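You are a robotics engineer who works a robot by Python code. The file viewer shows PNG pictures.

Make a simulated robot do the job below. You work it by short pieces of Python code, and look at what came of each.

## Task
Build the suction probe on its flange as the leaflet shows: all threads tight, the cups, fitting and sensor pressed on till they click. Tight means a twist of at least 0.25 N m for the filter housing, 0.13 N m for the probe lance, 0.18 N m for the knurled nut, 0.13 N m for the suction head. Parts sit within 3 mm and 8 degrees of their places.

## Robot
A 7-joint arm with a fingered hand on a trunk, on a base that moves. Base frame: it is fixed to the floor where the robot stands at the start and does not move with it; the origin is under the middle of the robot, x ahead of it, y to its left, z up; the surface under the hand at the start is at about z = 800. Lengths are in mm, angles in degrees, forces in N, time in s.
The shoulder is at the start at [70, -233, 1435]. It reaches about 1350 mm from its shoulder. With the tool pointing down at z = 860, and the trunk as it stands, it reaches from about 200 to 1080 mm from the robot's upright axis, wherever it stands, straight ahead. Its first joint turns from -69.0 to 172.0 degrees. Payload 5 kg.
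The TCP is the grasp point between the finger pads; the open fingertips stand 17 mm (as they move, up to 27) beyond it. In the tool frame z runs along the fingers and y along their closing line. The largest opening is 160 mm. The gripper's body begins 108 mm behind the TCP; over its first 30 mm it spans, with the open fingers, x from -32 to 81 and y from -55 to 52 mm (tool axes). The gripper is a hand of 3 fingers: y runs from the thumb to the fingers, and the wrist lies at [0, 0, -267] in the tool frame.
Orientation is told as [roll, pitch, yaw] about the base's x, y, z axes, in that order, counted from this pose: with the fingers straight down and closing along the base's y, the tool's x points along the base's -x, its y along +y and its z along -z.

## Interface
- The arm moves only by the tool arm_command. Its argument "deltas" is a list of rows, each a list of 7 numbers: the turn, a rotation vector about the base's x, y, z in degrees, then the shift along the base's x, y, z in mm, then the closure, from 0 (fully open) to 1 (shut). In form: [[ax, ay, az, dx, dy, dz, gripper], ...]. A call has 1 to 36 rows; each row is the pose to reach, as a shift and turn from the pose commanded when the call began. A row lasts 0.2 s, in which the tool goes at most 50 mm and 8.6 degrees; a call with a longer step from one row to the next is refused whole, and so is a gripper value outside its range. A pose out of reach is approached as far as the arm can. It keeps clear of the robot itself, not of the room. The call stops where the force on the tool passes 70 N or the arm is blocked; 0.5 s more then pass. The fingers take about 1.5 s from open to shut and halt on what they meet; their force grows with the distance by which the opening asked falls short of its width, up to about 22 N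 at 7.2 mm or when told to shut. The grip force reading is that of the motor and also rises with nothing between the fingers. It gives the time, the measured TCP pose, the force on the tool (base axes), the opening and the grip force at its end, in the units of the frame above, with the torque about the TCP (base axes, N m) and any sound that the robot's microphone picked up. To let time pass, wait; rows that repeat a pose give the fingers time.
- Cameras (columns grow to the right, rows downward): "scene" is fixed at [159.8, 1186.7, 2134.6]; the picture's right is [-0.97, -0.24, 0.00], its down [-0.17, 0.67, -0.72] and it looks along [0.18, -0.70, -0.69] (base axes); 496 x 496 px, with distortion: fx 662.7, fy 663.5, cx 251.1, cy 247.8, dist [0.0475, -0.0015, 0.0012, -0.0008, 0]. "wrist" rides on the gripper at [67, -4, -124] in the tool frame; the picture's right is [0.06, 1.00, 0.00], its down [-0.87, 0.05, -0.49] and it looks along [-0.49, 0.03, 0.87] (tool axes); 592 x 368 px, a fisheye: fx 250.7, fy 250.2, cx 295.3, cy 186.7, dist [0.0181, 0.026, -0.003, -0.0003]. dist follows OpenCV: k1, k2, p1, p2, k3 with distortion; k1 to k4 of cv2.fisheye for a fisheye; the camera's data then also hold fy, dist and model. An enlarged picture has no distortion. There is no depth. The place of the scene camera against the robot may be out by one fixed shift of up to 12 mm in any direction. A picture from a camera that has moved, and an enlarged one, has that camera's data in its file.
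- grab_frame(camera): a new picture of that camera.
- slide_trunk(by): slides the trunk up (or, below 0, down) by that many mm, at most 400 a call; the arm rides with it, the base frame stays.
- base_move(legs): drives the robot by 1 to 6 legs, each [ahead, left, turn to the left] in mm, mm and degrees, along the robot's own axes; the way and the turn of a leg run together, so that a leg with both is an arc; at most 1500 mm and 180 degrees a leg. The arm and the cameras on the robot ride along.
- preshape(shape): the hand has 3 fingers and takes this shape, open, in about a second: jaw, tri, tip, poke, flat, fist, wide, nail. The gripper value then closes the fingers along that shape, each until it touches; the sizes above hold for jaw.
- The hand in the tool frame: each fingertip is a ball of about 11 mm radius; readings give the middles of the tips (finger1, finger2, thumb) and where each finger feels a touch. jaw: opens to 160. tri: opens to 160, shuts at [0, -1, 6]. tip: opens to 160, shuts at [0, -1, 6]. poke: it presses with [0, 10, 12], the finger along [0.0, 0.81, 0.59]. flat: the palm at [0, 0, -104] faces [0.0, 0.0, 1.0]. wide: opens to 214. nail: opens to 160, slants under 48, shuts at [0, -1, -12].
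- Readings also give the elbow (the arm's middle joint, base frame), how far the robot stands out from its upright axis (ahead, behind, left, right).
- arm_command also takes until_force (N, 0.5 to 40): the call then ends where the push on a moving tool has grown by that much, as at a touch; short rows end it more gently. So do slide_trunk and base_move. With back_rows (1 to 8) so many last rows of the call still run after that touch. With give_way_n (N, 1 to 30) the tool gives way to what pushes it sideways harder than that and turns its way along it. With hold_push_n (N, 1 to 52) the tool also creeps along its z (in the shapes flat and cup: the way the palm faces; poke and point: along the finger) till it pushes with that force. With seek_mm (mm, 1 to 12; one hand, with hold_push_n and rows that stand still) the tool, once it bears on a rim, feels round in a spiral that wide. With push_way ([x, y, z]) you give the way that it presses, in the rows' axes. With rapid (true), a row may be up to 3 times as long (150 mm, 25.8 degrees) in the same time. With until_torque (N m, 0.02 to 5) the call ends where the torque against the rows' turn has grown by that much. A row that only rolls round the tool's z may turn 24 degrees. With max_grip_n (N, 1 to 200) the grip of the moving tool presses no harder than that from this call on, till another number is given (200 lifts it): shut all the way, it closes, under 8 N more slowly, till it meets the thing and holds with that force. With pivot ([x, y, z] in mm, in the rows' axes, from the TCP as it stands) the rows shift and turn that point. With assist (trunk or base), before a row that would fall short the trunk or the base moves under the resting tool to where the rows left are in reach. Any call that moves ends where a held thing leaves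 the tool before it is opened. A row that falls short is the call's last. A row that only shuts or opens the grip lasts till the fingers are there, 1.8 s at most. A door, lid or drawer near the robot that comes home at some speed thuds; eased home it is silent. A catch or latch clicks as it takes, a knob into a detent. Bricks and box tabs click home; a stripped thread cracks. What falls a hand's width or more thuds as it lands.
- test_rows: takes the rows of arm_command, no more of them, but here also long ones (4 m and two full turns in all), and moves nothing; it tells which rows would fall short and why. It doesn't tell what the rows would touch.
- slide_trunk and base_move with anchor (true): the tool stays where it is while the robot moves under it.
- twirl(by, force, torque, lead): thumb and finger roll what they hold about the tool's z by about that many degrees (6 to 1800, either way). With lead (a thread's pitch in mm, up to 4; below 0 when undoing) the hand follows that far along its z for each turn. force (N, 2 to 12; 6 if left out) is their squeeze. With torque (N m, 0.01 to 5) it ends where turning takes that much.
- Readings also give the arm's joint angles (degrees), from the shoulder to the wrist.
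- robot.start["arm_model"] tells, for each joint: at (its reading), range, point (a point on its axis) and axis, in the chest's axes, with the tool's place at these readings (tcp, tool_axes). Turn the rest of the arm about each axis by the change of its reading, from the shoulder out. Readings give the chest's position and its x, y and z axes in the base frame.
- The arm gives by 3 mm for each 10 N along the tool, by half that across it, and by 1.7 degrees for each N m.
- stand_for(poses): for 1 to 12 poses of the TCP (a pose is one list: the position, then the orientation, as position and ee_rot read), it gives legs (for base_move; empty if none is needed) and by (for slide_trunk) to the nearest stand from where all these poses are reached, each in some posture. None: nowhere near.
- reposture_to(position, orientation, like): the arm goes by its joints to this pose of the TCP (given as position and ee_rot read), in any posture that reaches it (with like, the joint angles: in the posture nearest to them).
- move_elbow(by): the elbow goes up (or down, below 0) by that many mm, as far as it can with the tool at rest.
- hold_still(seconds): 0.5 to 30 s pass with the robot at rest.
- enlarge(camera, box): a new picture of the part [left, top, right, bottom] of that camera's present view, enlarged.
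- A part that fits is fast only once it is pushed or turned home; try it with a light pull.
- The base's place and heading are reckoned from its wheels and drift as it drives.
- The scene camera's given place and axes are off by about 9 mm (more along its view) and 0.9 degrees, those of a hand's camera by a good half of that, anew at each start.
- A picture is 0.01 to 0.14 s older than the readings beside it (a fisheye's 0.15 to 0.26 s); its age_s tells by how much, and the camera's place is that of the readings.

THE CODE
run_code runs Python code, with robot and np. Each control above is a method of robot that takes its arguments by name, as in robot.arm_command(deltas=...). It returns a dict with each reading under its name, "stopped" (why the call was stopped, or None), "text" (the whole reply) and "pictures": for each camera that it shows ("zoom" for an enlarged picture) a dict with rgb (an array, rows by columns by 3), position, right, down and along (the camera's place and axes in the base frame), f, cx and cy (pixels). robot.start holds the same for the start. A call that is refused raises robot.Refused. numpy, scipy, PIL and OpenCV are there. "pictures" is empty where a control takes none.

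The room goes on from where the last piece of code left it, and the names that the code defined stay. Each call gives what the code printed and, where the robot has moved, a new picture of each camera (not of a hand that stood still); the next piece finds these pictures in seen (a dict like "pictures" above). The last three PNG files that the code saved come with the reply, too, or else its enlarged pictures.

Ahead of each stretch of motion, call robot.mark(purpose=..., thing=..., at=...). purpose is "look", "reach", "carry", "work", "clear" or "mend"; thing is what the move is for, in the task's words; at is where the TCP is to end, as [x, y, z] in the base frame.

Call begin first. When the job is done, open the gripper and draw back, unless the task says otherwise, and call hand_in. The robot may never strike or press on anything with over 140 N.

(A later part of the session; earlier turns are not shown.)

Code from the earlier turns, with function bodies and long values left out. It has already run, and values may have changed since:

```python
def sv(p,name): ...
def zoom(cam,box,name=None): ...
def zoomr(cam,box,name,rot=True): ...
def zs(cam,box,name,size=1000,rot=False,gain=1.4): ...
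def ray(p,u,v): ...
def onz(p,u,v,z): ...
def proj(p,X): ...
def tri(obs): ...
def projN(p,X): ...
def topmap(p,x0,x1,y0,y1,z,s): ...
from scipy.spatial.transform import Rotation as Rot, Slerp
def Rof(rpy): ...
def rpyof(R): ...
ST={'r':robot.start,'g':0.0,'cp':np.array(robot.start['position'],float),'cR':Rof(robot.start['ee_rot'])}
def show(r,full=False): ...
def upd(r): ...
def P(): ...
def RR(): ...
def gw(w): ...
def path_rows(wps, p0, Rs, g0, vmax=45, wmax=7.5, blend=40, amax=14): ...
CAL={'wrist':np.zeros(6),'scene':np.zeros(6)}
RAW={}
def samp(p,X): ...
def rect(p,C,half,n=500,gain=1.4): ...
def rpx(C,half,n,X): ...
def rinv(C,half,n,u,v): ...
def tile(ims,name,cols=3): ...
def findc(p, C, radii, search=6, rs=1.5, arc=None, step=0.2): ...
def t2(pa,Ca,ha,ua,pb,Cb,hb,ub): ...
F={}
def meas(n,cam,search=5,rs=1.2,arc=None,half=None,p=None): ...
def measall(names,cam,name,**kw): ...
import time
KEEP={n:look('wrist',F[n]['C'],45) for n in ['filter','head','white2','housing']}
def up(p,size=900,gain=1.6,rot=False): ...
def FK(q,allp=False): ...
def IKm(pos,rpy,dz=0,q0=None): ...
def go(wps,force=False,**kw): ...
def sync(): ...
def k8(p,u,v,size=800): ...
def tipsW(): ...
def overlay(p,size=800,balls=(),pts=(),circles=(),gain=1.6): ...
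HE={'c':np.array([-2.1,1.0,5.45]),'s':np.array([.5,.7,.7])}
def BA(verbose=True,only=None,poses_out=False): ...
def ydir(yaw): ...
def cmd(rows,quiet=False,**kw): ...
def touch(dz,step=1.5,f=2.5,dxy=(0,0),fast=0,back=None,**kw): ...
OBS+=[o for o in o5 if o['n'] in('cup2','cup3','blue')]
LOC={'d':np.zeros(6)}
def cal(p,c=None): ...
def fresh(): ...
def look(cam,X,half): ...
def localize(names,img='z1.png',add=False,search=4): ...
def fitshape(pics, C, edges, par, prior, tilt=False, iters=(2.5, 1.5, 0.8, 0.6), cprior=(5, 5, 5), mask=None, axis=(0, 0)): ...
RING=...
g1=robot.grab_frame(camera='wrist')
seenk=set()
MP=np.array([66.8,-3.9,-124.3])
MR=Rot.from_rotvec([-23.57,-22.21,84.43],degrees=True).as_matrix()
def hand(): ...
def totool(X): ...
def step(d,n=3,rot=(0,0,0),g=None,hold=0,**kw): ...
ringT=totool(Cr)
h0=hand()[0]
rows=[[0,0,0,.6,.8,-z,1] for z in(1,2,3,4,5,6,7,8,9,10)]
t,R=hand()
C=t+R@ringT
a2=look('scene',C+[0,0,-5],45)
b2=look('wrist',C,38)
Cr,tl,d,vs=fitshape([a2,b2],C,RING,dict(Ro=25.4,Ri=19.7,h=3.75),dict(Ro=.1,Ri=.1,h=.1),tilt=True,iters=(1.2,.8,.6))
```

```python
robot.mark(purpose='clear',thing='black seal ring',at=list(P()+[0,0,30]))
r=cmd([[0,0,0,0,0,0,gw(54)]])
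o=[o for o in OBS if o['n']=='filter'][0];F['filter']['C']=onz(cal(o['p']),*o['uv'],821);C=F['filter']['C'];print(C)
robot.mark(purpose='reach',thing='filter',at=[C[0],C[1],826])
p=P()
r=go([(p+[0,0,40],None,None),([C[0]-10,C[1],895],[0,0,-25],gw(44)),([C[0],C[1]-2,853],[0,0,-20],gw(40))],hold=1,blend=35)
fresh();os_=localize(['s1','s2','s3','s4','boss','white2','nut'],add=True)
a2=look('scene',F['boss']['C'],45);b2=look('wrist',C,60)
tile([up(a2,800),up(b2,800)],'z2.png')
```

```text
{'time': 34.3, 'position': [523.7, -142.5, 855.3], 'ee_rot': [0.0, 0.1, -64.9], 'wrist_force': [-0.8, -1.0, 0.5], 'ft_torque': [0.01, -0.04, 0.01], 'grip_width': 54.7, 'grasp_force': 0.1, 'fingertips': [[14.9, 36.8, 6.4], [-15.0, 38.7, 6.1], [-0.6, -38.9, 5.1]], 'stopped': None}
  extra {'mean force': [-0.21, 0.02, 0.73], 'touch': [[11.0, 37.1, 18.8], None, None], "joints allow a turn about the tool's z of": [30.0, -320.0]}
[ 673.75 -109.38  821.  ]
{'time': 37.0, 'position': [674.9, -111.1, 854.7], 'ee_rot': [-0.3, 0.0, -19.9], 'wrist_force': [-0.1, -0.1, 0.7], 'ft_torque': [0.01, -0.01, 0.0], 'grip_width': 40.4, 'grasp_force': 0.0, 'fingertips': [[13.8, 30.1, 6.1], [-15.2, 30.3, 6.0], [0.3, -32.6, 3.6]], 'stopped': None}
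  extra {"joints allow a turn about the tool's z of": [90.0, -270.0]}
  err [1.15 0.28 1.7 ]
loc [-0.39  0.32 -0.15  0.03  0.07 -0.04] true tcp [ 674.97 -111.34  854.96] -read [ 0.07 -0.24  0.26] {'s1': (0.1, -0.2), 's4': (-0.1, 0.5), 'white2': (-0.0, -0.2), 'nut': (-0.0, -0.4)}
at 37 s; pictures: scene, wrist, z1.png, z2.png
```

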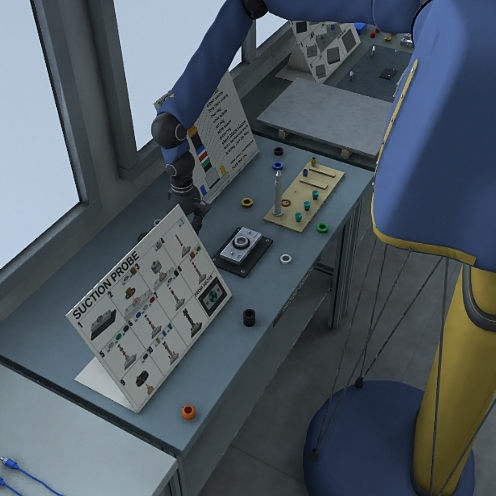

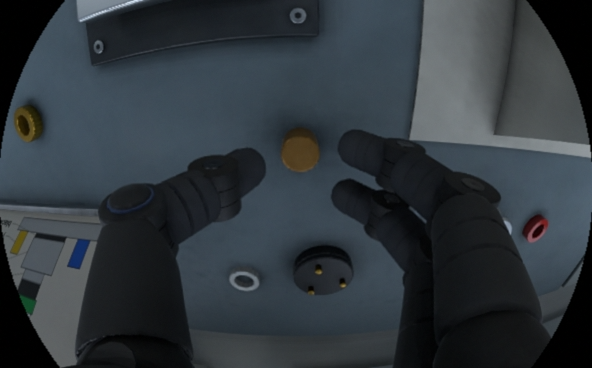

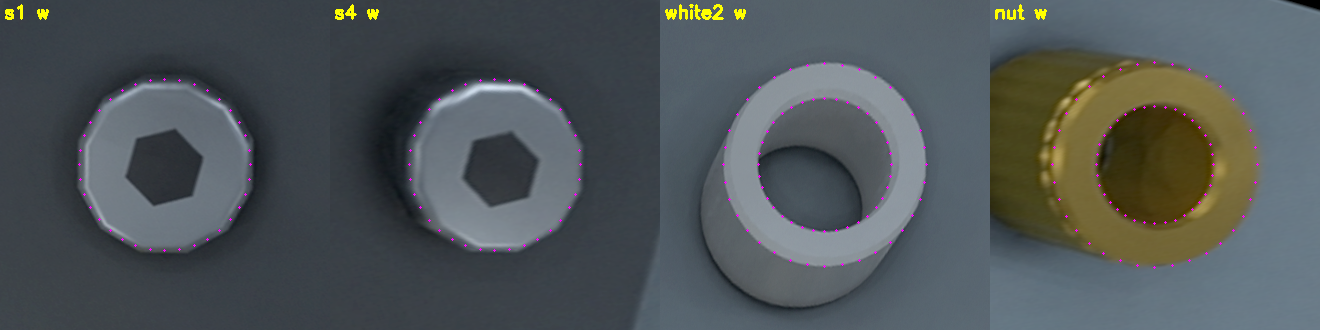

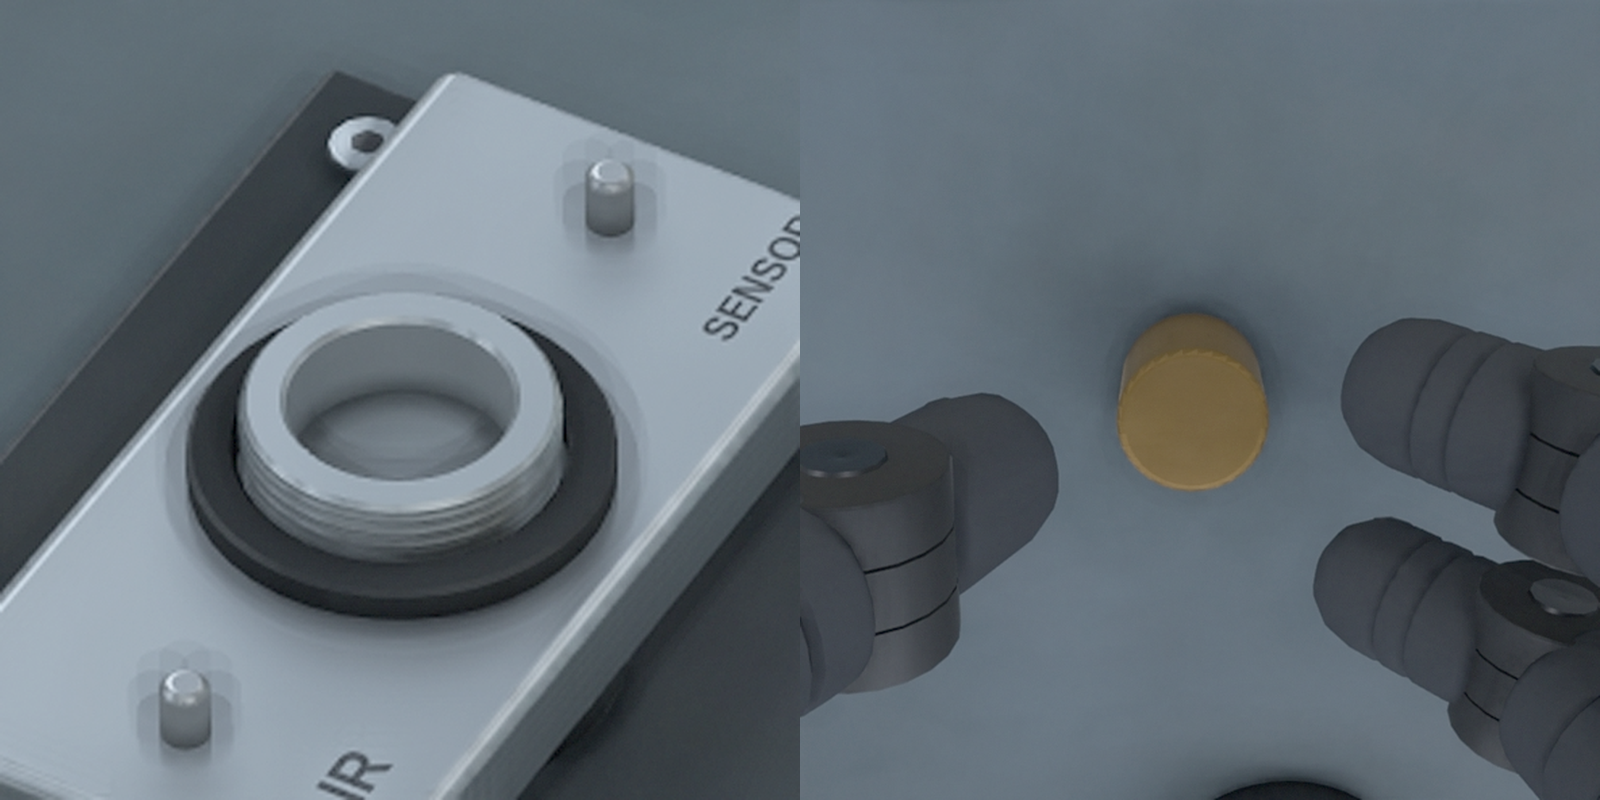

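```python
Wc=cal(RAW['wrist'])
F['red']=dict(C=onz(Wc,536,231,813.9),r=np.array([10.5,17.9]))
o6=measall(['filter','head','red'],'wrist','z1.png',search=6)
OBS+=o6
HE['c']=np.array([-1.7,2.15,6.1]);HE['s']=np.array([.7,.7,.7]);PS=np.array([1.3,1.3,1.3,.08,.08,.08])
s=BA(poses_out=True)
os_=localize(['s1','s4','white2','nut','red'],img=None)
a2=look('scene',F['boss']['C'],45)
Cs,tl,d,vs=fitshape([a2],F['boss']['C']-[0,0,10],RING[:2],dict(Ro=25.4,h=3.75),dict(Ro=.1,h=.1),cprior=(.3,.3,3))
CYL=[(lambda d:d['Ro'],lambda d:0,'far'),(lambda d:d['Ro'],lambda d:-d['h'],'near'),(lambda d:d['Ro'],lambda d:(-d['h']*.9,-d['h']*.1),'line')]
b2=look('wrist',F['filter']['C'],35)
Cf_,tl,d,v2=fitshape([cal(KEEP['filter']),b2],F['filter']['C'],CYL,dict(Ro=12.7,h=21.),dict(Ro=1,h=3))
tile(vs+v2,'z2.png');print(totool(F['filter']['C']),totool(Cf_))
```

```text
filter wrist [ 673.58 -109.99  821.  ] [12.86] 0.05 d [-0.16 -0.62  0.  ]
head wrist [ 801.34 -122.46  819.48] [27.77] 0.08 d [-0.54 -0.08  0.  ]
red wrist [841.24 144.27 813.9 ] [10.21 18.09] 0.12 d [2.02 4.54 0.  ]
wrist [-1.35  2.29  6.21  0.06 -0.2  -0.14] [0.7  0.67 0.69 0.06 0.08 0.1 ]
scene [ -2.2  -11.54  -2.39  -0.14   0.04   0.48] [3.5  2.47 3.81 0.07 0.1  0.09]
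rms 0.3189996121654292 cost 16.645215742477095
blue [ 507.16 -564.37  813.71   17.92] [1.15 1.27 1.06] 3
boss [ 524.49 -142.5   851.42   18.59] [0.86 0.93 1.02] 5
cup1 [ 388.69 -307.69  835.26   10.68] [0.88 0.95 1.02] 4
cup2 [ 372.95 -365.53  835.26   10.66] [0.92 0.99 1.02] 5
cup3 [ 357.25 -423.33  835.27   10.66] [0.96 1.05 1.02] 5
filter [ 674.43 -108.98  822.15   12.68] [1.32 1.03 2.57] 2
fitting [ 408.15 -525.84  837.78    6.24] [1.07 1.37 1.21] 2
green [ 312.8  -295.62  813.71   17.95] [0.92 0.99 1.06] 3
head [ 803.3  -121.64  818.62   27.93] [1.33 1.16 1.24] 2
housing [799.51  46.72 834.59  23.85] [31.14 18.96 47.68] 1
lancetop [ 456.35 -325.69  974.09    4.93] [0.88 0.96 1.  ] 2
long [439.88 102.98 837.18  15.95] [ 9.71 37.69 45.69] 1
nut [ 560.79 -355.76  814.99   17.79] [0.94 1.02 1.07] 6
red [842.11 144.64 813.71  18.1 ] [1.7  1.9  1.06] 1
s1 [589.05 -85.99 814.11   4.74] [0.91 0.96 1.04] 4
s2 [498.69 -60.73 814.11   4.81] [0.88 0.93 1.04] 4
s3 [ 459.96 -199.16  814.12    4.83] [0.85 0.92 1.04] 5
s4 [ 550.31 -224.35  814.11    4.77] [0.88 0.94 1.04] 5
seal [ 371.61 -493.66  822.8    25.43] [1.04 1.2  1.12] 3
short [ 517.81 -624.61  830.16   15.89] [ 9.48 47.92 34.88] 1
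washer [ 443.05 -380.31  813.64   16.65] [0.93 1.03 1.09] 2
white1 [ 393.38 -143.66  809.68   15.93] [0.86 0.92 1.05] 5
white2 [ 797.94 -204.1   809.69   15.99] [1.19 1.15 1.06] 3
[ 522.8 -116.1 1256.8] [-0.06 -0.52  1.58 -0.04  0.04 -0.03]
[ 567.3  279.4 1266.6] [ 0.79 -0.33 -0.34 -0.01 -0.05  0.04]
[ 399.9 -310.5 1225. ] [-0.65  0.5  -0.89 -0.01  0.01 -0.02]
[ 305.7 -476.3 1002.1] [ 1.49 -0.34  0.07 -0.    0.    0.02]
[ 311.  -463.1  999.6] [-0.31  0.1  -0.16 -0.    0.01 -0.01]
[ 488.8  -84.1 1000.9] [ 0.02  1.44  0.67  0.05 -0.06  0.01]
[609.9 -91.4 979.4] [ 0.21 -0.08 -0.23  0.02  0.04 -0.02]
loc [ 0.13 -0.11 -0.24  0.01  0.05 -0.02] true tcp [ 674.74 -110.81  854.84] -read [-0.16  0.29  0.14] {'s1': (0.2, -0.0), 's4': (-0.2, 0.1), 'white2': (0.0, -0.2), 'nut': (0.1, -0.0), 'red': (-0.0, -0.0)}
fit C [ 524.4  -142.55  842.29] tilt [0. 0.] {'Ro': 25.32, 'h': 3.73} med 0.04 n 77
fit C [ 674.25 -109.04  822.23] tilt [-0. -0.] {'Ro': 12.81, 'h': 19.99} med 0.03 n 264
[-0.05  1.56 33.11] [ 0.11  1.44 33.03]
at 37 s; pictures: z1.png
```

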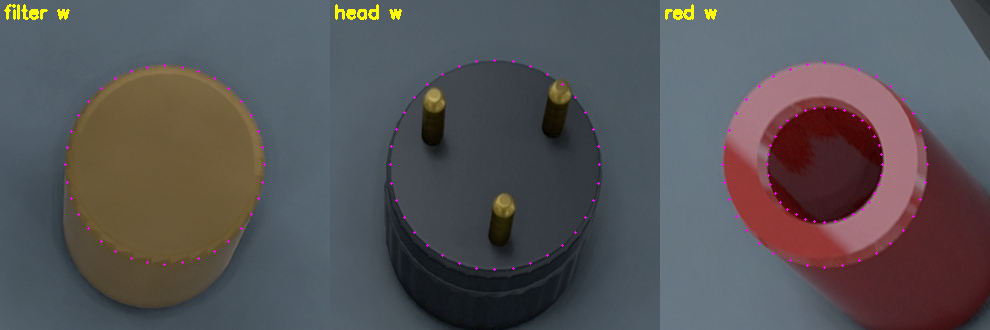

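```python
def down_close(X,want,n=5,grip=6,rot=(0,0,0),**kw):
    t,R=hand();d=np.array(X)-(t+R@np.array(want,float))
    rows=[]
    for i in range(1,n+1):
        s=i/n;s2=1-(1-s)**1.6;sl=min(1,s*1.6)
        rows.append([*(np.array(rot)*sl),d[0]*sl,d[1]*sl,d[2]*s2,ST['g']])
    rows+=[rows[-1],rows[-1][:6]+[1.]]
    print('d',d);return cmd(rows,max_grip_n=grip,**kw)
r=down_close(Cf_,[0,1.8,2.5],grip=6,rot=(0.25,0.1,0))
fresh()
b2=look('wrist',P(),45);tile([up(b2,700)],'z2.png')
```

```text
d [ -0.23  -0.35 -30.53]
{'time': 39.7, 'position': [674.2, -111.6, 823.8], 'ee_rot': [0.1, 0.4, -20.0], 'wrist_force': [-0.6, -0.2, 0.2], 'ft_torque': [0.0, 0.01, 0.01], 'grip_width': 17.1, 'grasp_force': 4.0, 'fingertips': [[15.2, 14.7, 7.0], [-14.2, 19.2, 6.5], [0.3, -24.0, 4.8]], 'stopped': None}
  extra {'mean force': [0.0, 0.45, 0.08], 'touch': [[7.9, 8.1, 7.5], None, [-1.8, -12.8, 4.2]], "joints allow a turn about the tool's z of": [90.0, -270.0]}
at 40 s; pictures: scene, wrist, z2.png
```

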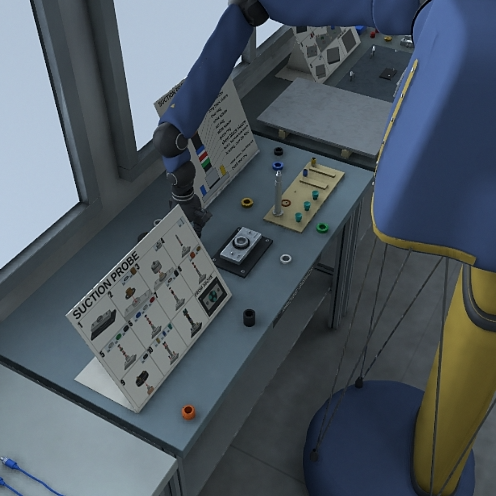

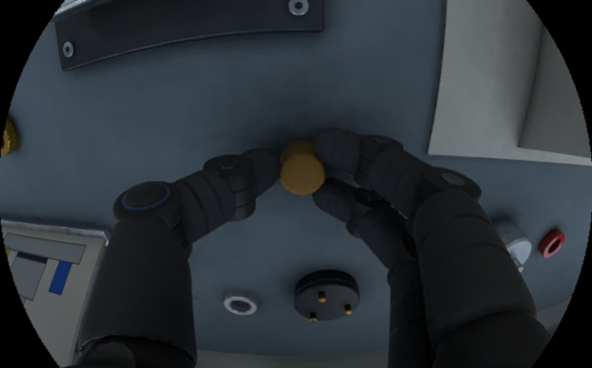

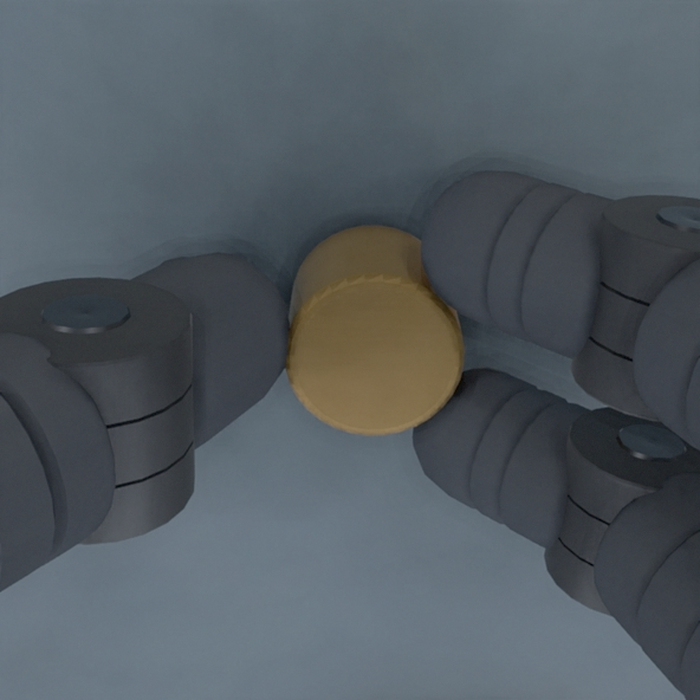

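```python
T=F['boss']['C']
robot.mark(purpose='carry',thing='filter',at=[T[0],T[1],868])
r=cmd([[0,0,0,0,0,0,1],[0,0,0,0,0,2,1],[0,0,0,0,0,6,1],[0,0,0,0,0,14,1]],max_grip_n=7)
fresh()
b2=look('wrist',P(),45)
t,R=hand()
Cf_,tl,d,v2=fitshape([b2],t+R@[-1,0,2.5],CYL,dict(Ro=12.81,h=20.),dict(Ro=.02,h=.05),tilt=True);print(totool(Cf_));tile(v2,'z2.png')
```

```text
{'time': 40.8, 'position': [673.4, -111.7, 837.1], 'ee_rot': [0.2, 0.3, -20.0], 'wrist_force': [0.0, 0.3, -0.8], 'ft_torque': [0.01, 0.0, -0.01], 'grip_width': 14.1, 'grasp_force': 4.3, 'fingertips': [[14.9, 15.2, 6.2], [-15.5, 17.7, 7.5], [-0.1, -20.6, 4.6]], 'stopped': None}
  extra {'touch': [[8.1, 10.7, 5.9], [-10.0, 11.2, 7.3], [0.3, -11.5, 5.0]], "joints allow a turn about the tool's z of": [90.0, -270.0]}
fit C [ 676.55 -109.59  834.55] tilt [0.42 4.26] {'Ro': 12.81, 'h': 20.0} med 0.06 n 112
[-1.17  2.11  3.76]
at 41 s; pictures: scene, wrist, z2.png
```

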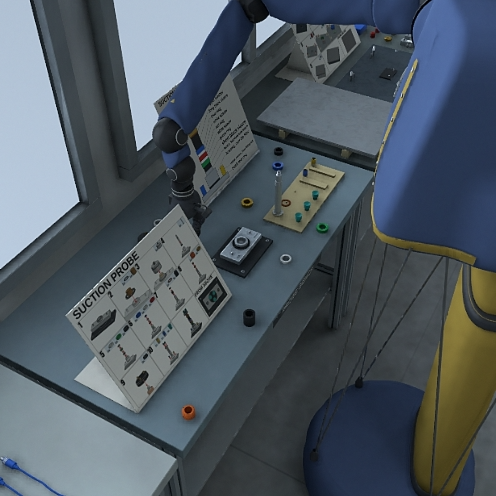

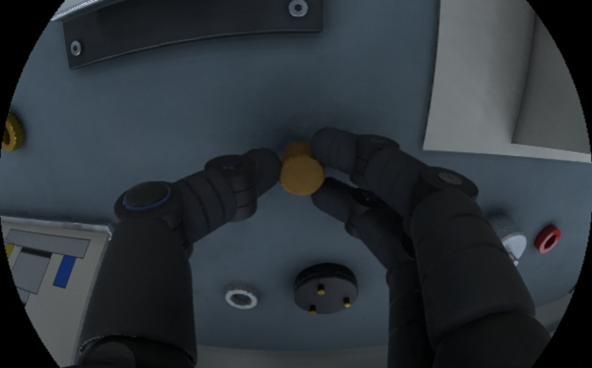

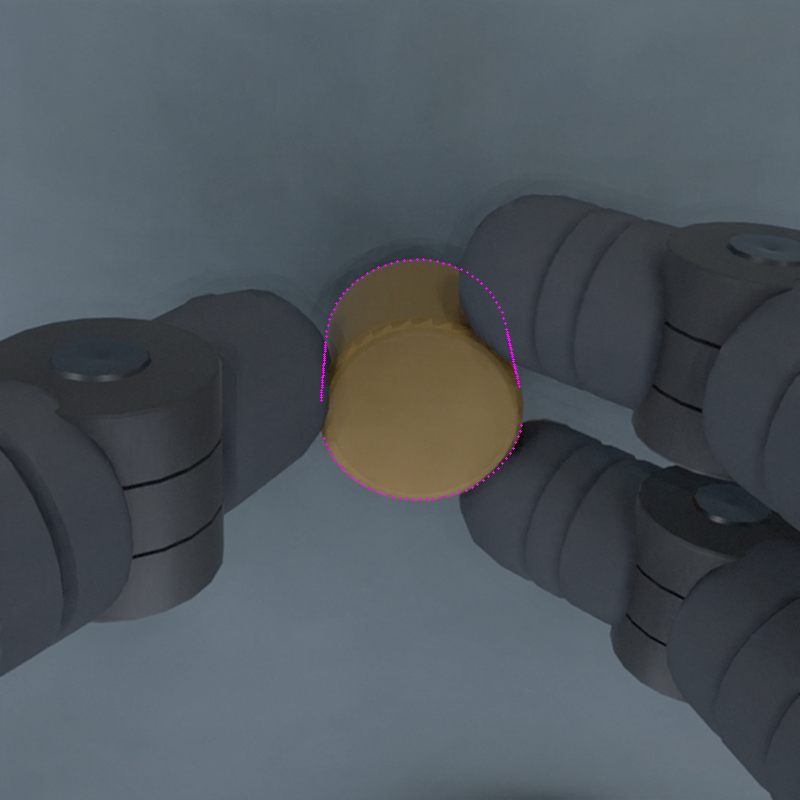

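```python
fT=totool(Cf_);sync()
T=F['boss']['C']-Rof([0,0,-60])@fT+[0,0,21+8]
r=go([([670,-112,890],None,None),([T[0]+15,T[1],905],[0,0,-58],None),(T,[0,0,-60],None)],hold=1,blend=30)
fresh();os_=localize(['s1','s2','s4','white1','green'],img=None,add=True)
t,R=hand();C=t+R@fT
a2=look('scene',C+[0,0,-15],40);b2=look('wrist',C+[0,0,-10],35)
Cf_,tl,d,vs=fitshape([a2,b2],C,CYL,dict(Ro=12.81,h=20.),dict(Ro=.02,h=.05),tilt=True,axis=(2,3))
tile(vs,'z2.png')
def axis_of(tl): return Rot.from_rotvec([tl[0],tl[1],0],degrees=True).apply([0,0,1.])
bot=Cf_-21*axis_of(tl);print('bottom',bot,'offset',F['boss']['C']-bot,totool(Cf_))
```

```text
{'time': 43.2, 'position': [522.9, -145.0, 884.8], 'ee_rot': [-0.1, 0.1, -60.1], 'wrist_force': [-0.2, -0.1, -0.5], 'ft_torque': [0.03, 0.0, 0.0], 'grip_width': 16.5, 'grasp_force': 4.8, 'fingertips': [[14.9, 15.2, 6.2], [-15.0, 18.0, 5.8], [-0.1, -20.6, 4.6]], 'stopped': None}
  extra {'touch': [[7.8, 10.2, 5.6], [-9.9, 11.0, 5.7], [-0.3, -11.3, 5.4]], "joints allow a turn about the tool's z of": [30.0, -320.0]}
  err [ 0.82 -2.46  0.61]
loc [ 0.11  3.06 -3.92 -0.06  0.34 -0.13] true tcp [ 524.13 -145.21  889.78] -read [ 1.23 -0.21  4.98] {'s1': (0.2, -0.8), 's2': (0.2, 0.4), 's4': (-2.8, 0.2), 'white1': (0.1, 1.3), 'green': (0.3, -0.7)}
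fit C [ 527.57 -145.79  885.17] tilt [5.96 6.32] {'Ro': 12.82, 'h': 20.01} med 0.13 n 208
bottom [ 525.26 -143.62  864.41] offset [ -0.77   1.11 -12.98] [-3.16  2.39  5.07]
at 43 s; pictures: scene, wrist, z2.png
```

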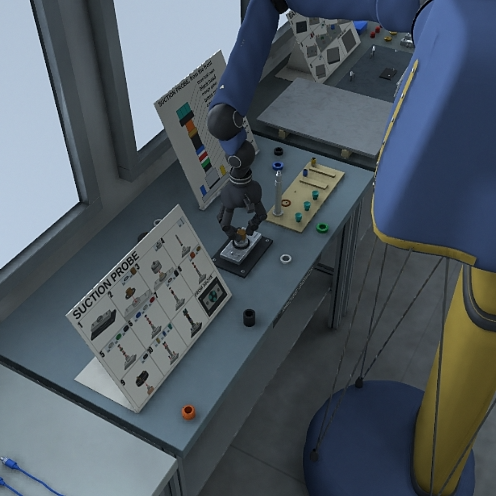

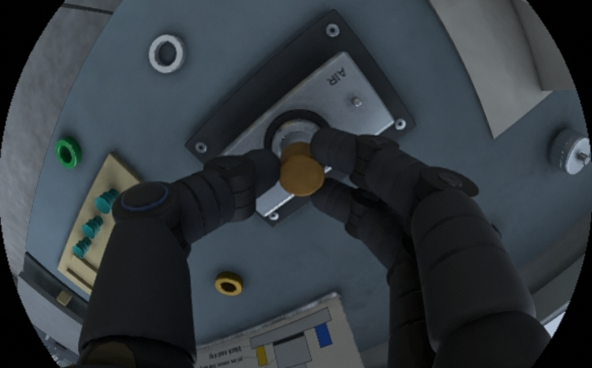

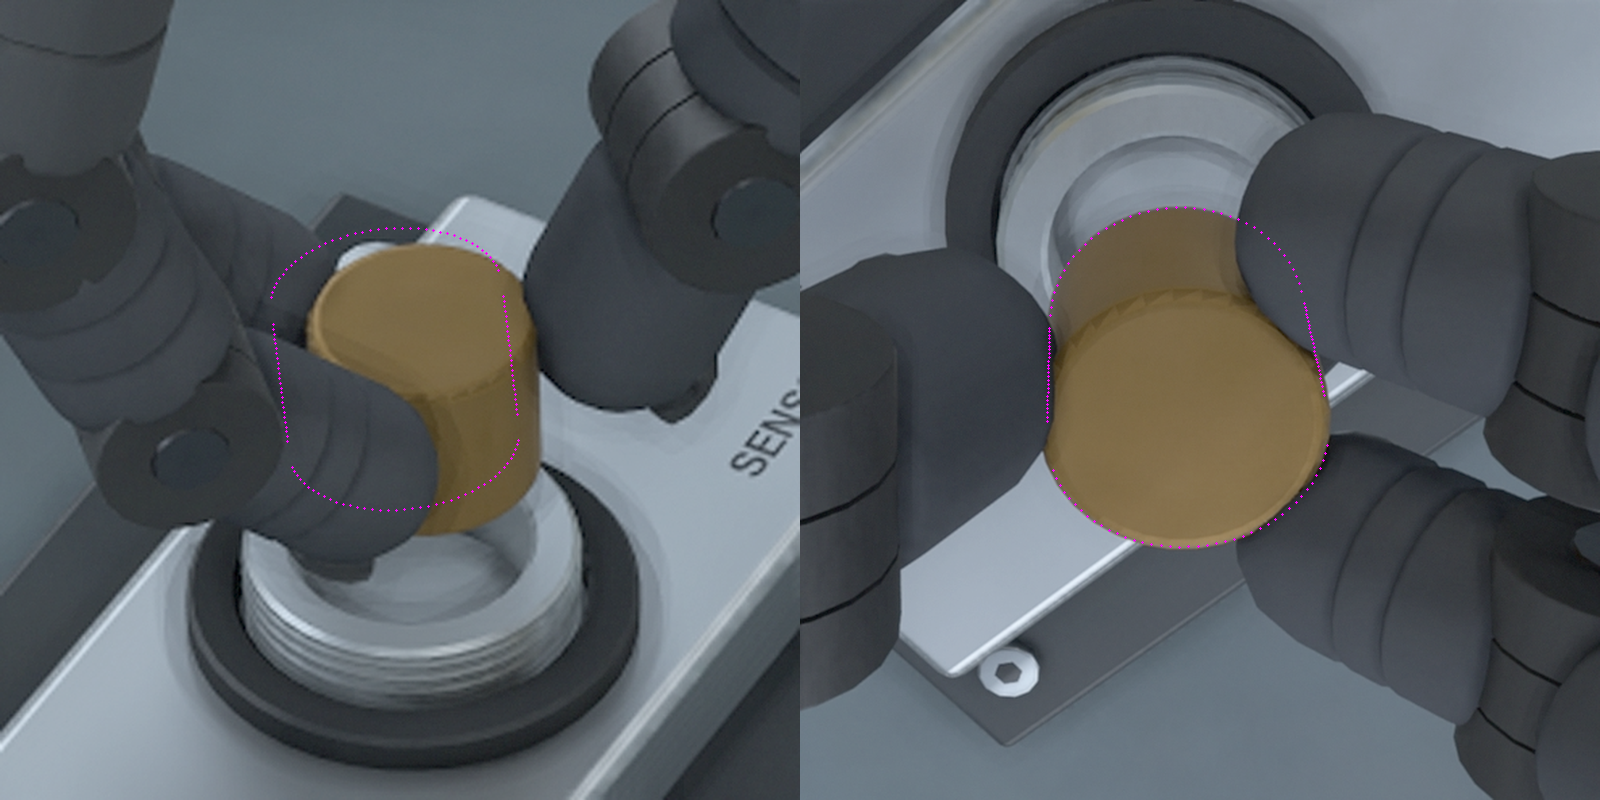

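```python
for o in os_: OBS.remove(o) if False else None
ids={id(o) for o in os_};OBS[:]=[o for o in OBS if id(o) not in ids]
LOC['d']=np.zeros(6)
oo=measall(['s1','s2','s3','s4','white1','green','nut','cup1'],'wrist','z1.png',search=5)
```

```text
s1 wrist [585.15 -86.55 814.11] [4.52] 0.05 d [-3.9  -0.57  0.  ]
s2 wrist [497.38 -61.26 814.11] [4.62] 0.05 d [-1.31 -0.53  0.  ]
s3 wrist [ 458.53 -195.74  814.12] [4.66] 0.05 d [-1.42  3.42  0.  ]
s4 wrist [ 546.31 -221.02  814.11] [4.57] 0.05 d [-4.    3.33  0.  ]
white1 wrist [ 394.03 -141.28  809.68] [10.28 15.53] 0.04 d [0.65 2.39 0.  ]
green wrist [ 314.55 -289.79  813.71] [10.16 17.56] 0.14 d [1.75 5.83 0.  ]
nut wrist [ 556.22 -350.62  814.99] [ 9.45 18.05] 0.11 d [-4.57  5.14  0.  ]
cup1 wrist [ 390.46 -302.69  835.26] [10.95] 0.15 d [1.77 5.   0.  ]
at 43 s; pictures: z1.png
```

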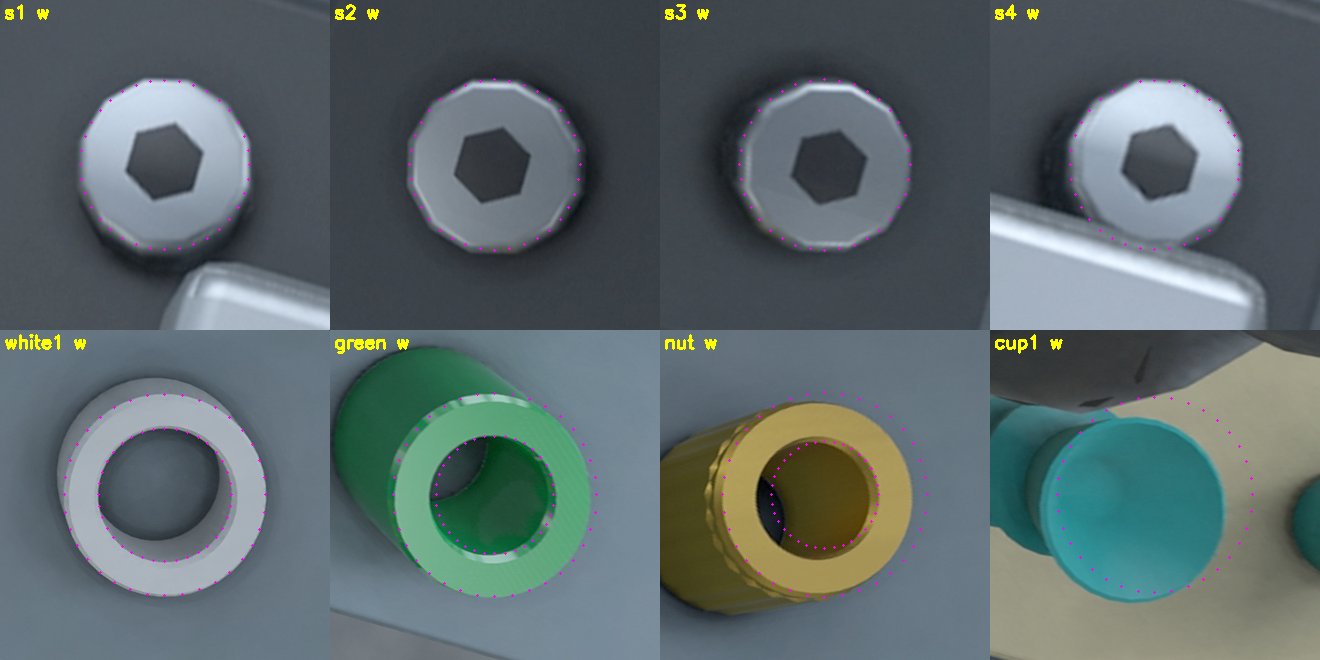

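```python
print(RAW['wrist']['position'],RAW['wrist']['age_s'])
time.sleep(0.7);fresh();print(RAW['wrist']['position'],RAW['wrist']['age_s'])
oo=measall(['s1','s2','s3','s4'],'wrist','z1.png',search=5)
r=upd(robot.hold_still(seconds=0.5));show(r)
fresh();print(RAW['wrist']['position'],RAW['wrist']['age_s'])
oo=measall(['s1','s2','s3','s4'],'wrist','z1.png',search=5)
```

```text
[ 486.2  -88.3 1009.7] 0.237
[ 486.2  -88.3 1009.7] 0.237
s1 wrist [585.15 -86.55 814.11] [4.52] 0.05 d [-3.9  -0.56  0.  ]
s2 wrist [497.38 -61.26 814.11] [4.62] 0.05 d [-1.31 -0.53  0.  ]
s3 wrist [ 458.53 -195.73  814.12] [4.66] 0.05 d [-1.42  3.43  0.  ]
s4 wrist [ 546.3  -221.02  814.11] [4.57] 0.05 d [-4.01  3.33  0.  ]
{'time': 43.7, 'position': [522.8, -145.0, 885.0], 'ee_rot': [-0.1, 0.1, -60.0], 'wrist_force': [0.6, 0.2, -0.6], 'ft_torque': [0.04, 0.02, 0.0], 'grip_width': 16.6, 'grasp_force': 4.4, 'fingertips': [[14.9, 15.2, 6.2], [-15.0, 18.0, 5.8], [-0.1, -20.6, 4.6]], 'stopped': None}
  extra {'mean force': [0.22, 0.63, -0.53], 'touch': [[7.9, 10.0, 5.7], [-9.7, 10.9, 6.2], [0.4, -10.9, 4.8]]}
[ 486.1  -88.4 1010. ] 0.249
s1 wrist [589.94 -85.8  814.11] [4.61] 0.08 d [0.89 0.19 0.  ]
s2 wrist [499.73 -60.54 814.11] [4.73] 0.05 d [1.04 0.19 0.  ]
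s3 wrist [ 461.01 -198.79  814.12] [4.8] 0.05 d [1.06 0.37 0.  ]
s4 wrist [ 551.16 -224.06  814.11] [4.64] 0.05 d [0.85 0.29 0.  ]
at 44 s; pictures: scene, wrist, z1.png
```

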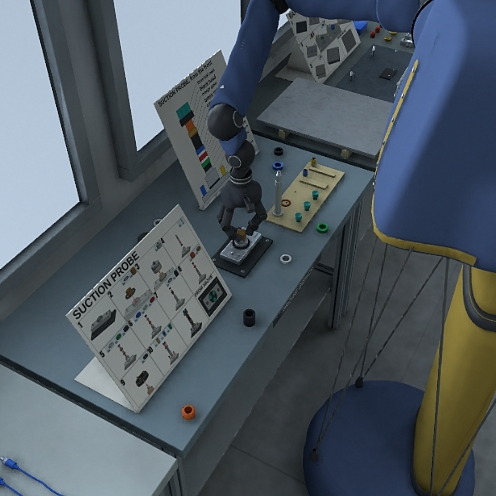

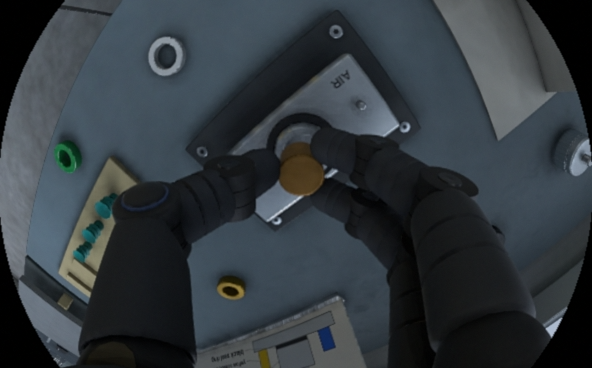

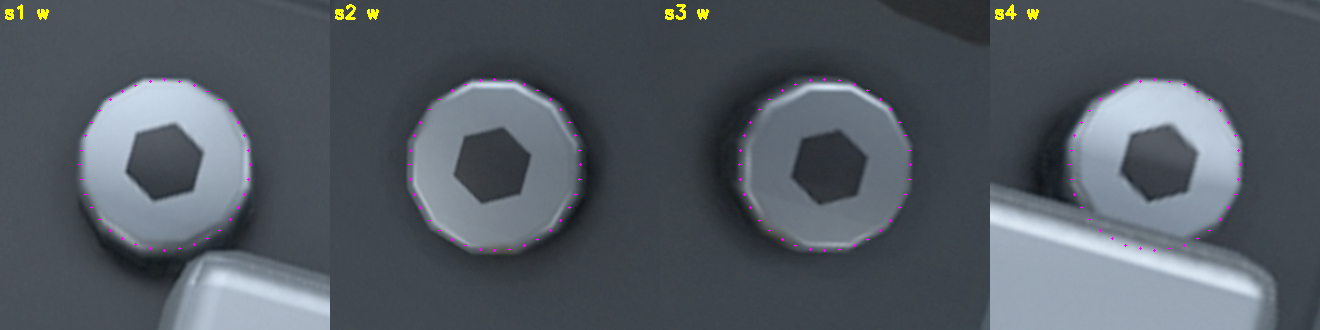

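```python
def settle():
    upd(robot.hold_still(seconds=0.5));fresh();sync()
sync()
os_=localize(['s1','s2','s3','s4','white1','green'],img=None,add=True)
t,R=hand();C=t+R@fT
a2=look('scene',C+[0,0,-15],40);b2=look('wrist',C+[0,0,-10],35)
Cf_,tl,d,vs=fitshape([a2,b2],C,CYL,dict(Ro=12.81,h=20.),dict(Ro=.02,h=.05),tilt=True,axis=(2,3))
tile(vs,'z2.png')
bot=Cf_-21*axis_of(tl);print('bottom',bot,'offset',F['boss']['C']-bot,totool(Cf_))
```

```text
loc [-1.06 -0.22 -0.32  0.    0.03 -0.01] true tcp [ 521.79 -145.24  885.17] -read [-1.01 -0.24  0.17] {'s1': (-0.1, -0.0), 's2': (0.1, -0.0), 's3': (0.4, 0.3), 's4': (-0.2, -0.1), 'white1': (-0.1, -0.0), 'green': (-0.2, -0.2)}
fit C [ 522.89 -143.38  883.91] tilt [-0.63  0.54] {'Ro': 12.8, 'h': 20.01} med 0.06 n 222
bottom [ 522.69 -143.61  862.91] offset [  1.8    1.11 -11.49] [0.11 1.63 1.75]
at 44 s; pictures: z2.png
```

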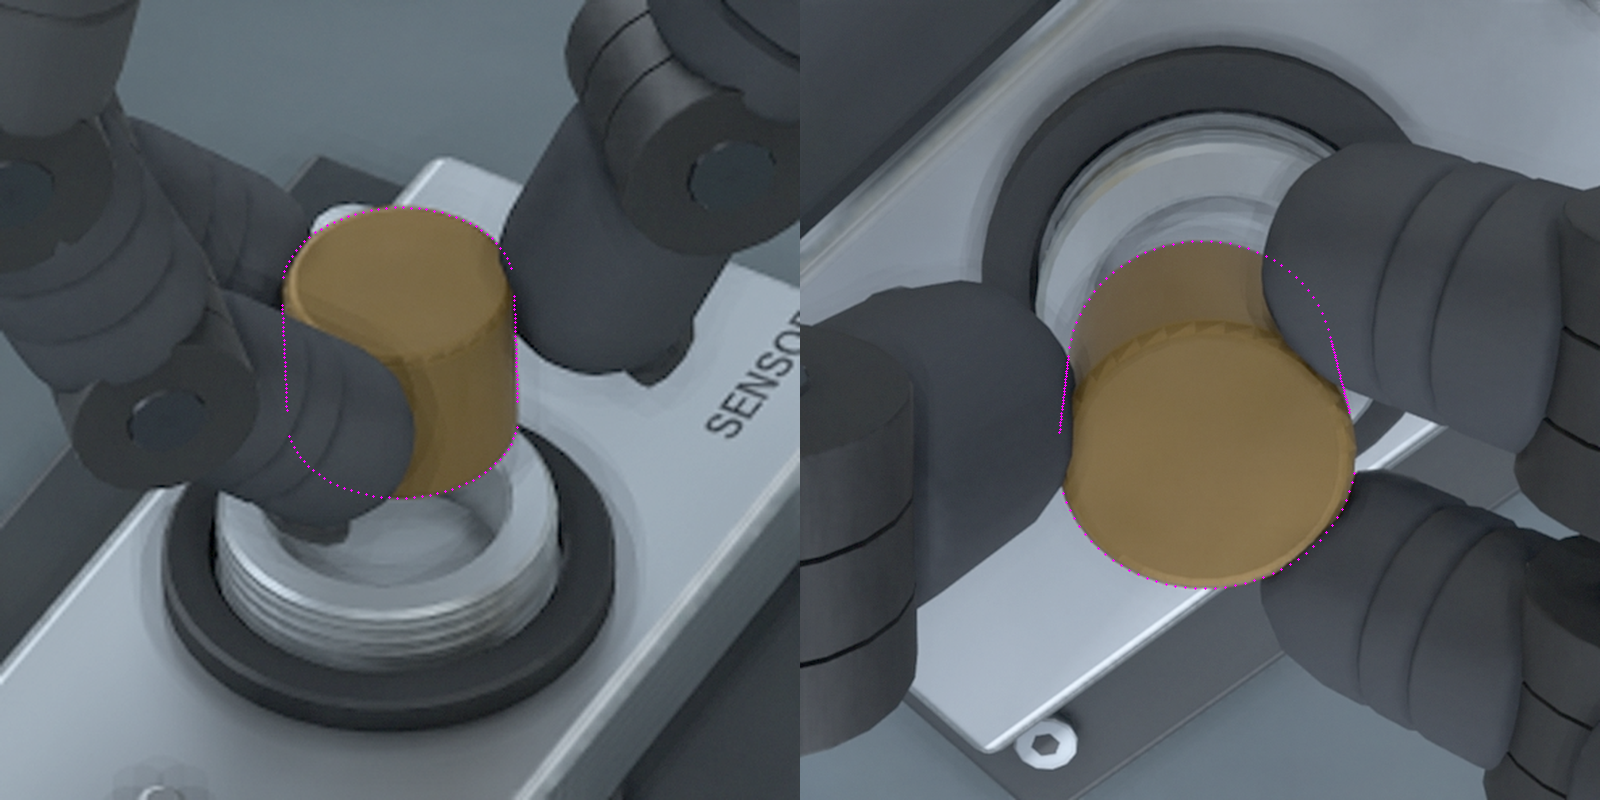

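```python
fT=totool(Cf_);h0=hand()[0]
dx,dy=1.75,1.05
rows=[[0,0,0,dx*.6,dy*.6,-3,1],[0,0,0,dx,dy,-6,1],[0,0,0,dx,dy,-8.5,1]]+[[0,0,0,dx,dy,-z,1] for z in np.arange(10,24,1.5)]
r=cmd(rows,until_force=2.5)
fresh();os_=localize(['s1','s2','s3','s4','white1','green'],img=None)
t,R=hand();C=t+R@fT;print('moved',t-h0)
a2=look('scene',C+[0,0,-15],40);b2=look('wrist',C+[0,0,-10],35)
Cf_,tl,d,vs=fitshape([a2,b2],C,CYL[:1],dict(Ro=12.81,h=20.),dict(Ro=.02,h=.05))
tile(vs,'z2.png');print('offset',F['boss']['C']-Cf_,totool(Cf_))
```

```text
{'time': 45.9, 'position': [524.7, -142.3, 872.9], 'ee_rot': [-0.1, 0.1, -60.0], 'wrist_force': [-0.1, -1.3, -0.4], 'ft_torque': [-0.04, 0.02, -0.04], 'grip_width': 16.9, 'grasp_force': 5.5, 'fingertips': [[14.9, 15.2, 6.2], [-15.0, 18.0, 5.8], [-0.1, -20.6, 4.6]], 'stopped': "stopped in row 9: the force on the tool changed by as much as was asked; the commanded pose now lies on the row's line, as far along as the tool got"}
  extra {'touch': [[7.6, 9.7, 5.8], [-10.0, 11.6, 6.2], [-0.3, -10.7, 5.2]], "joints allow a turn about the tool's z of": [30.0, -320.0], 'stopped in row 9': "the force on the tool changed by as much as was asked; the commanded pose now lies on the row's line, as far along as the tool got"}
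loc [-0.32 -0.16 -0.2   0.05  0.05 -0.04] true tcp [ 524.33 -142.13  872.94] -read [-0.37  0.17  0.04] {'s1': (-0.2, -0.1), 's2': (0.1, -0.1), 's3': (0.0, 0.6), 's4': (0.2, -0.5), 'white1': (0.1, 0.1), 'green': (-0.2, -0.1)}
moved [  2.34   2.03 -12.87]
fit C [ 524.79 -141.26  872.1 ] tilt [-0. -0.] {'Ro': 12.81, 'h': 20.0} med 0.05 n 80
offset [ -0.3   -1.24 -20.68] [0.41 1.29 0.68]
at 46 s; pictures: scene, wrist, z2.png
```

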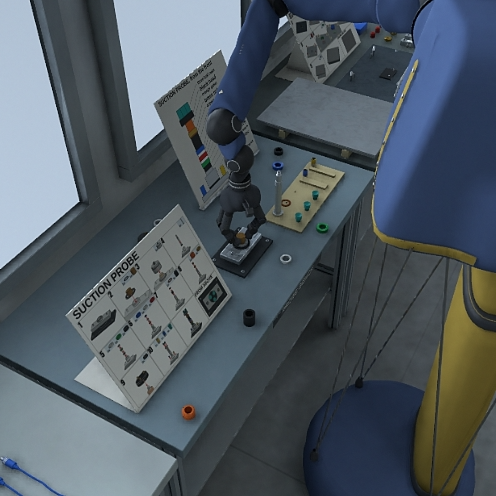

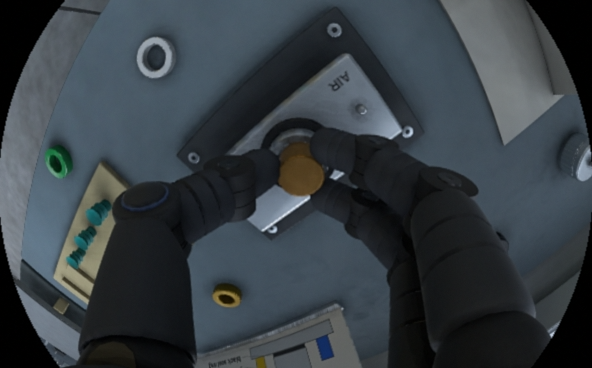

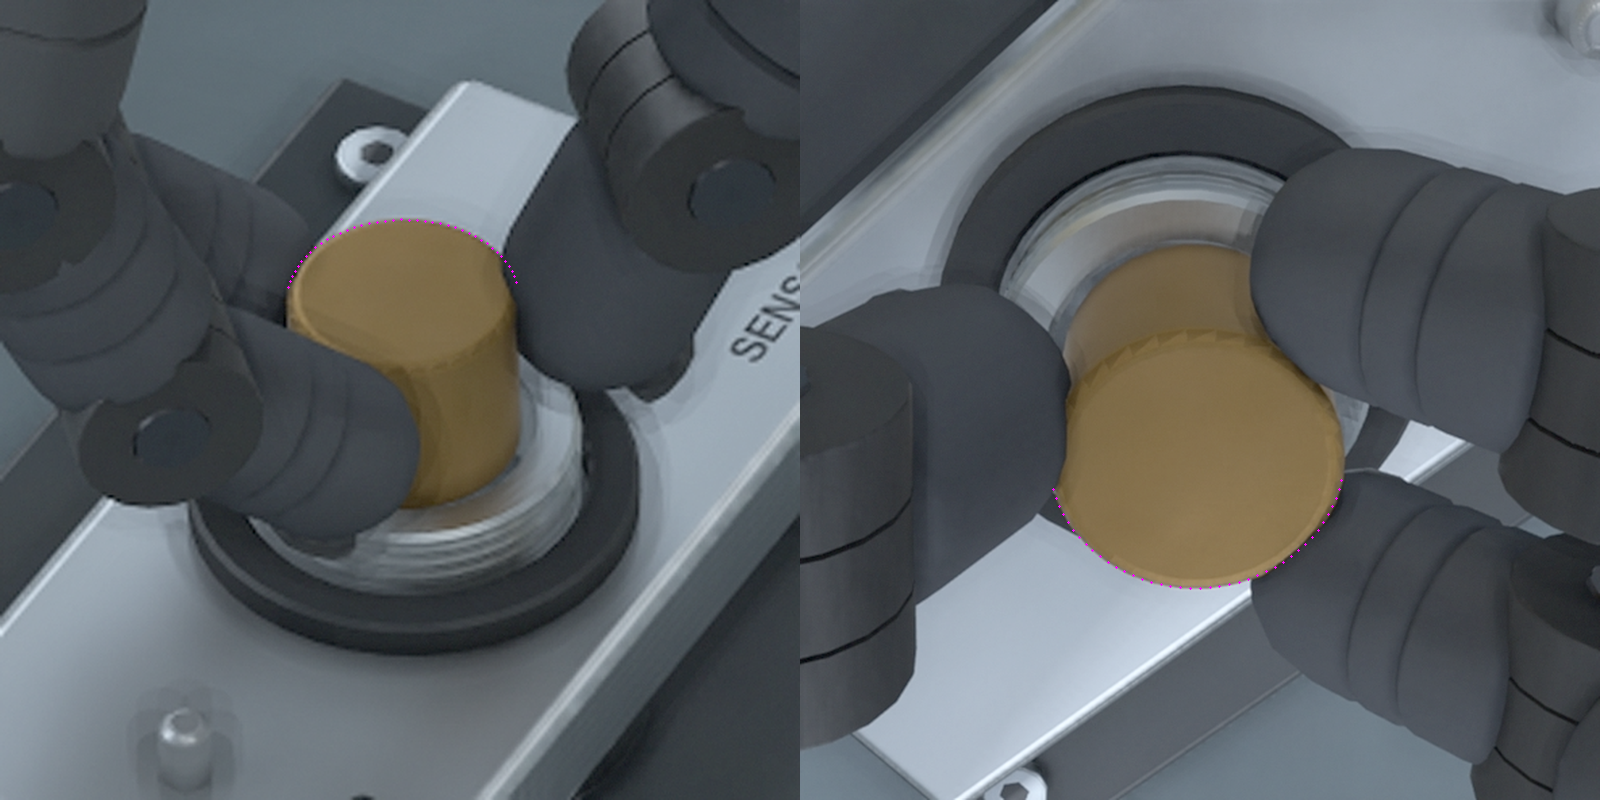

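```python
h0=hand()[0];dx,dy=-.3,-1.1
rows=[[0,0,0,dx,dy,0,1]]+[[0,0,0,dx,dy,-z,1] for z in np.arange(1,13,1.3)]
r=cmd(rows,until_force=3.5)
fresh();os_=localize(['s1','s2','s3','s4','white1','green'],img=None)
t,R=hand();C=t+R@fT;print('moved',t-h0)
a2=look('scene',C+[0,0,-15],40);b2=look('wrist',C+[0,0,-10],35)
Cf_,tl,d,vs=fitshape([a2,b2],C,CYL[:1],dict(Ro=12.81,h=20.),dict(Ro=.02,h=.05))
tile(vs,'z2.png');print('offset',F['boss']['C']-Cf_,totool(Cf_))
```

```text
{'time': 47.2, 'position': [524.2, -142.6, 872.0], 'ee_rot': [-0.1, 0.1, -60.0], 'wrist_force': [0.2, -1.0, 0.7], 'ft_torque': [-0.03, -0.02, 0.02], 'grip_width': 15.5, 'grasp_force': 6.2, 'fingertips': [[14.9, 15.2, 6.2], [-15.0, 18.0, 5.8], [-0.1, -20.6, 4.6]], 'stopped': "stopped in row 4: the force on the tool changed by as much as was asked; the commanded pose now lies on the row's line, as far along as the tool got"}
  extra {'touch': [[7.9, 9.5, 5.9], [-10.4, 10.4, 5.9], [0.0, -11.3, 5.1]], "joints allow a turn about the tool's z of": [30.0, -320.0], 'stopped in row 4': "the force on the tool changed by as much as was asked; the commanded pose now lies on the row's line, as far along as the tool got"}
loc [-2.49  1.13 -1.14  0.    0.06 -0.03] true tcp [ 522.48 -144.25  873.54] -read [-1.72 -1.65  1.54] {'s1': (0.1, -0.1), 's2': (-0.1, -0.3), 's3': (0.1, 1.0), 's4': (-0.2, -0.1), 'white1': (0.4, 0.1), 'green': (-0.4, -0.4)}
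moved [-0.84 -0.76 -0.48]
fit C [ 524.42 -141.95  871.32] tilt [-0. -0.] {'Ro': 12.81, 'h': 20.0} med 0.05 n 79
offset [  0.07  -0.55 -19.9 ] [0.23 1.73 0.98]
at 47 s; pictures: scene, wrist, z2.png
```

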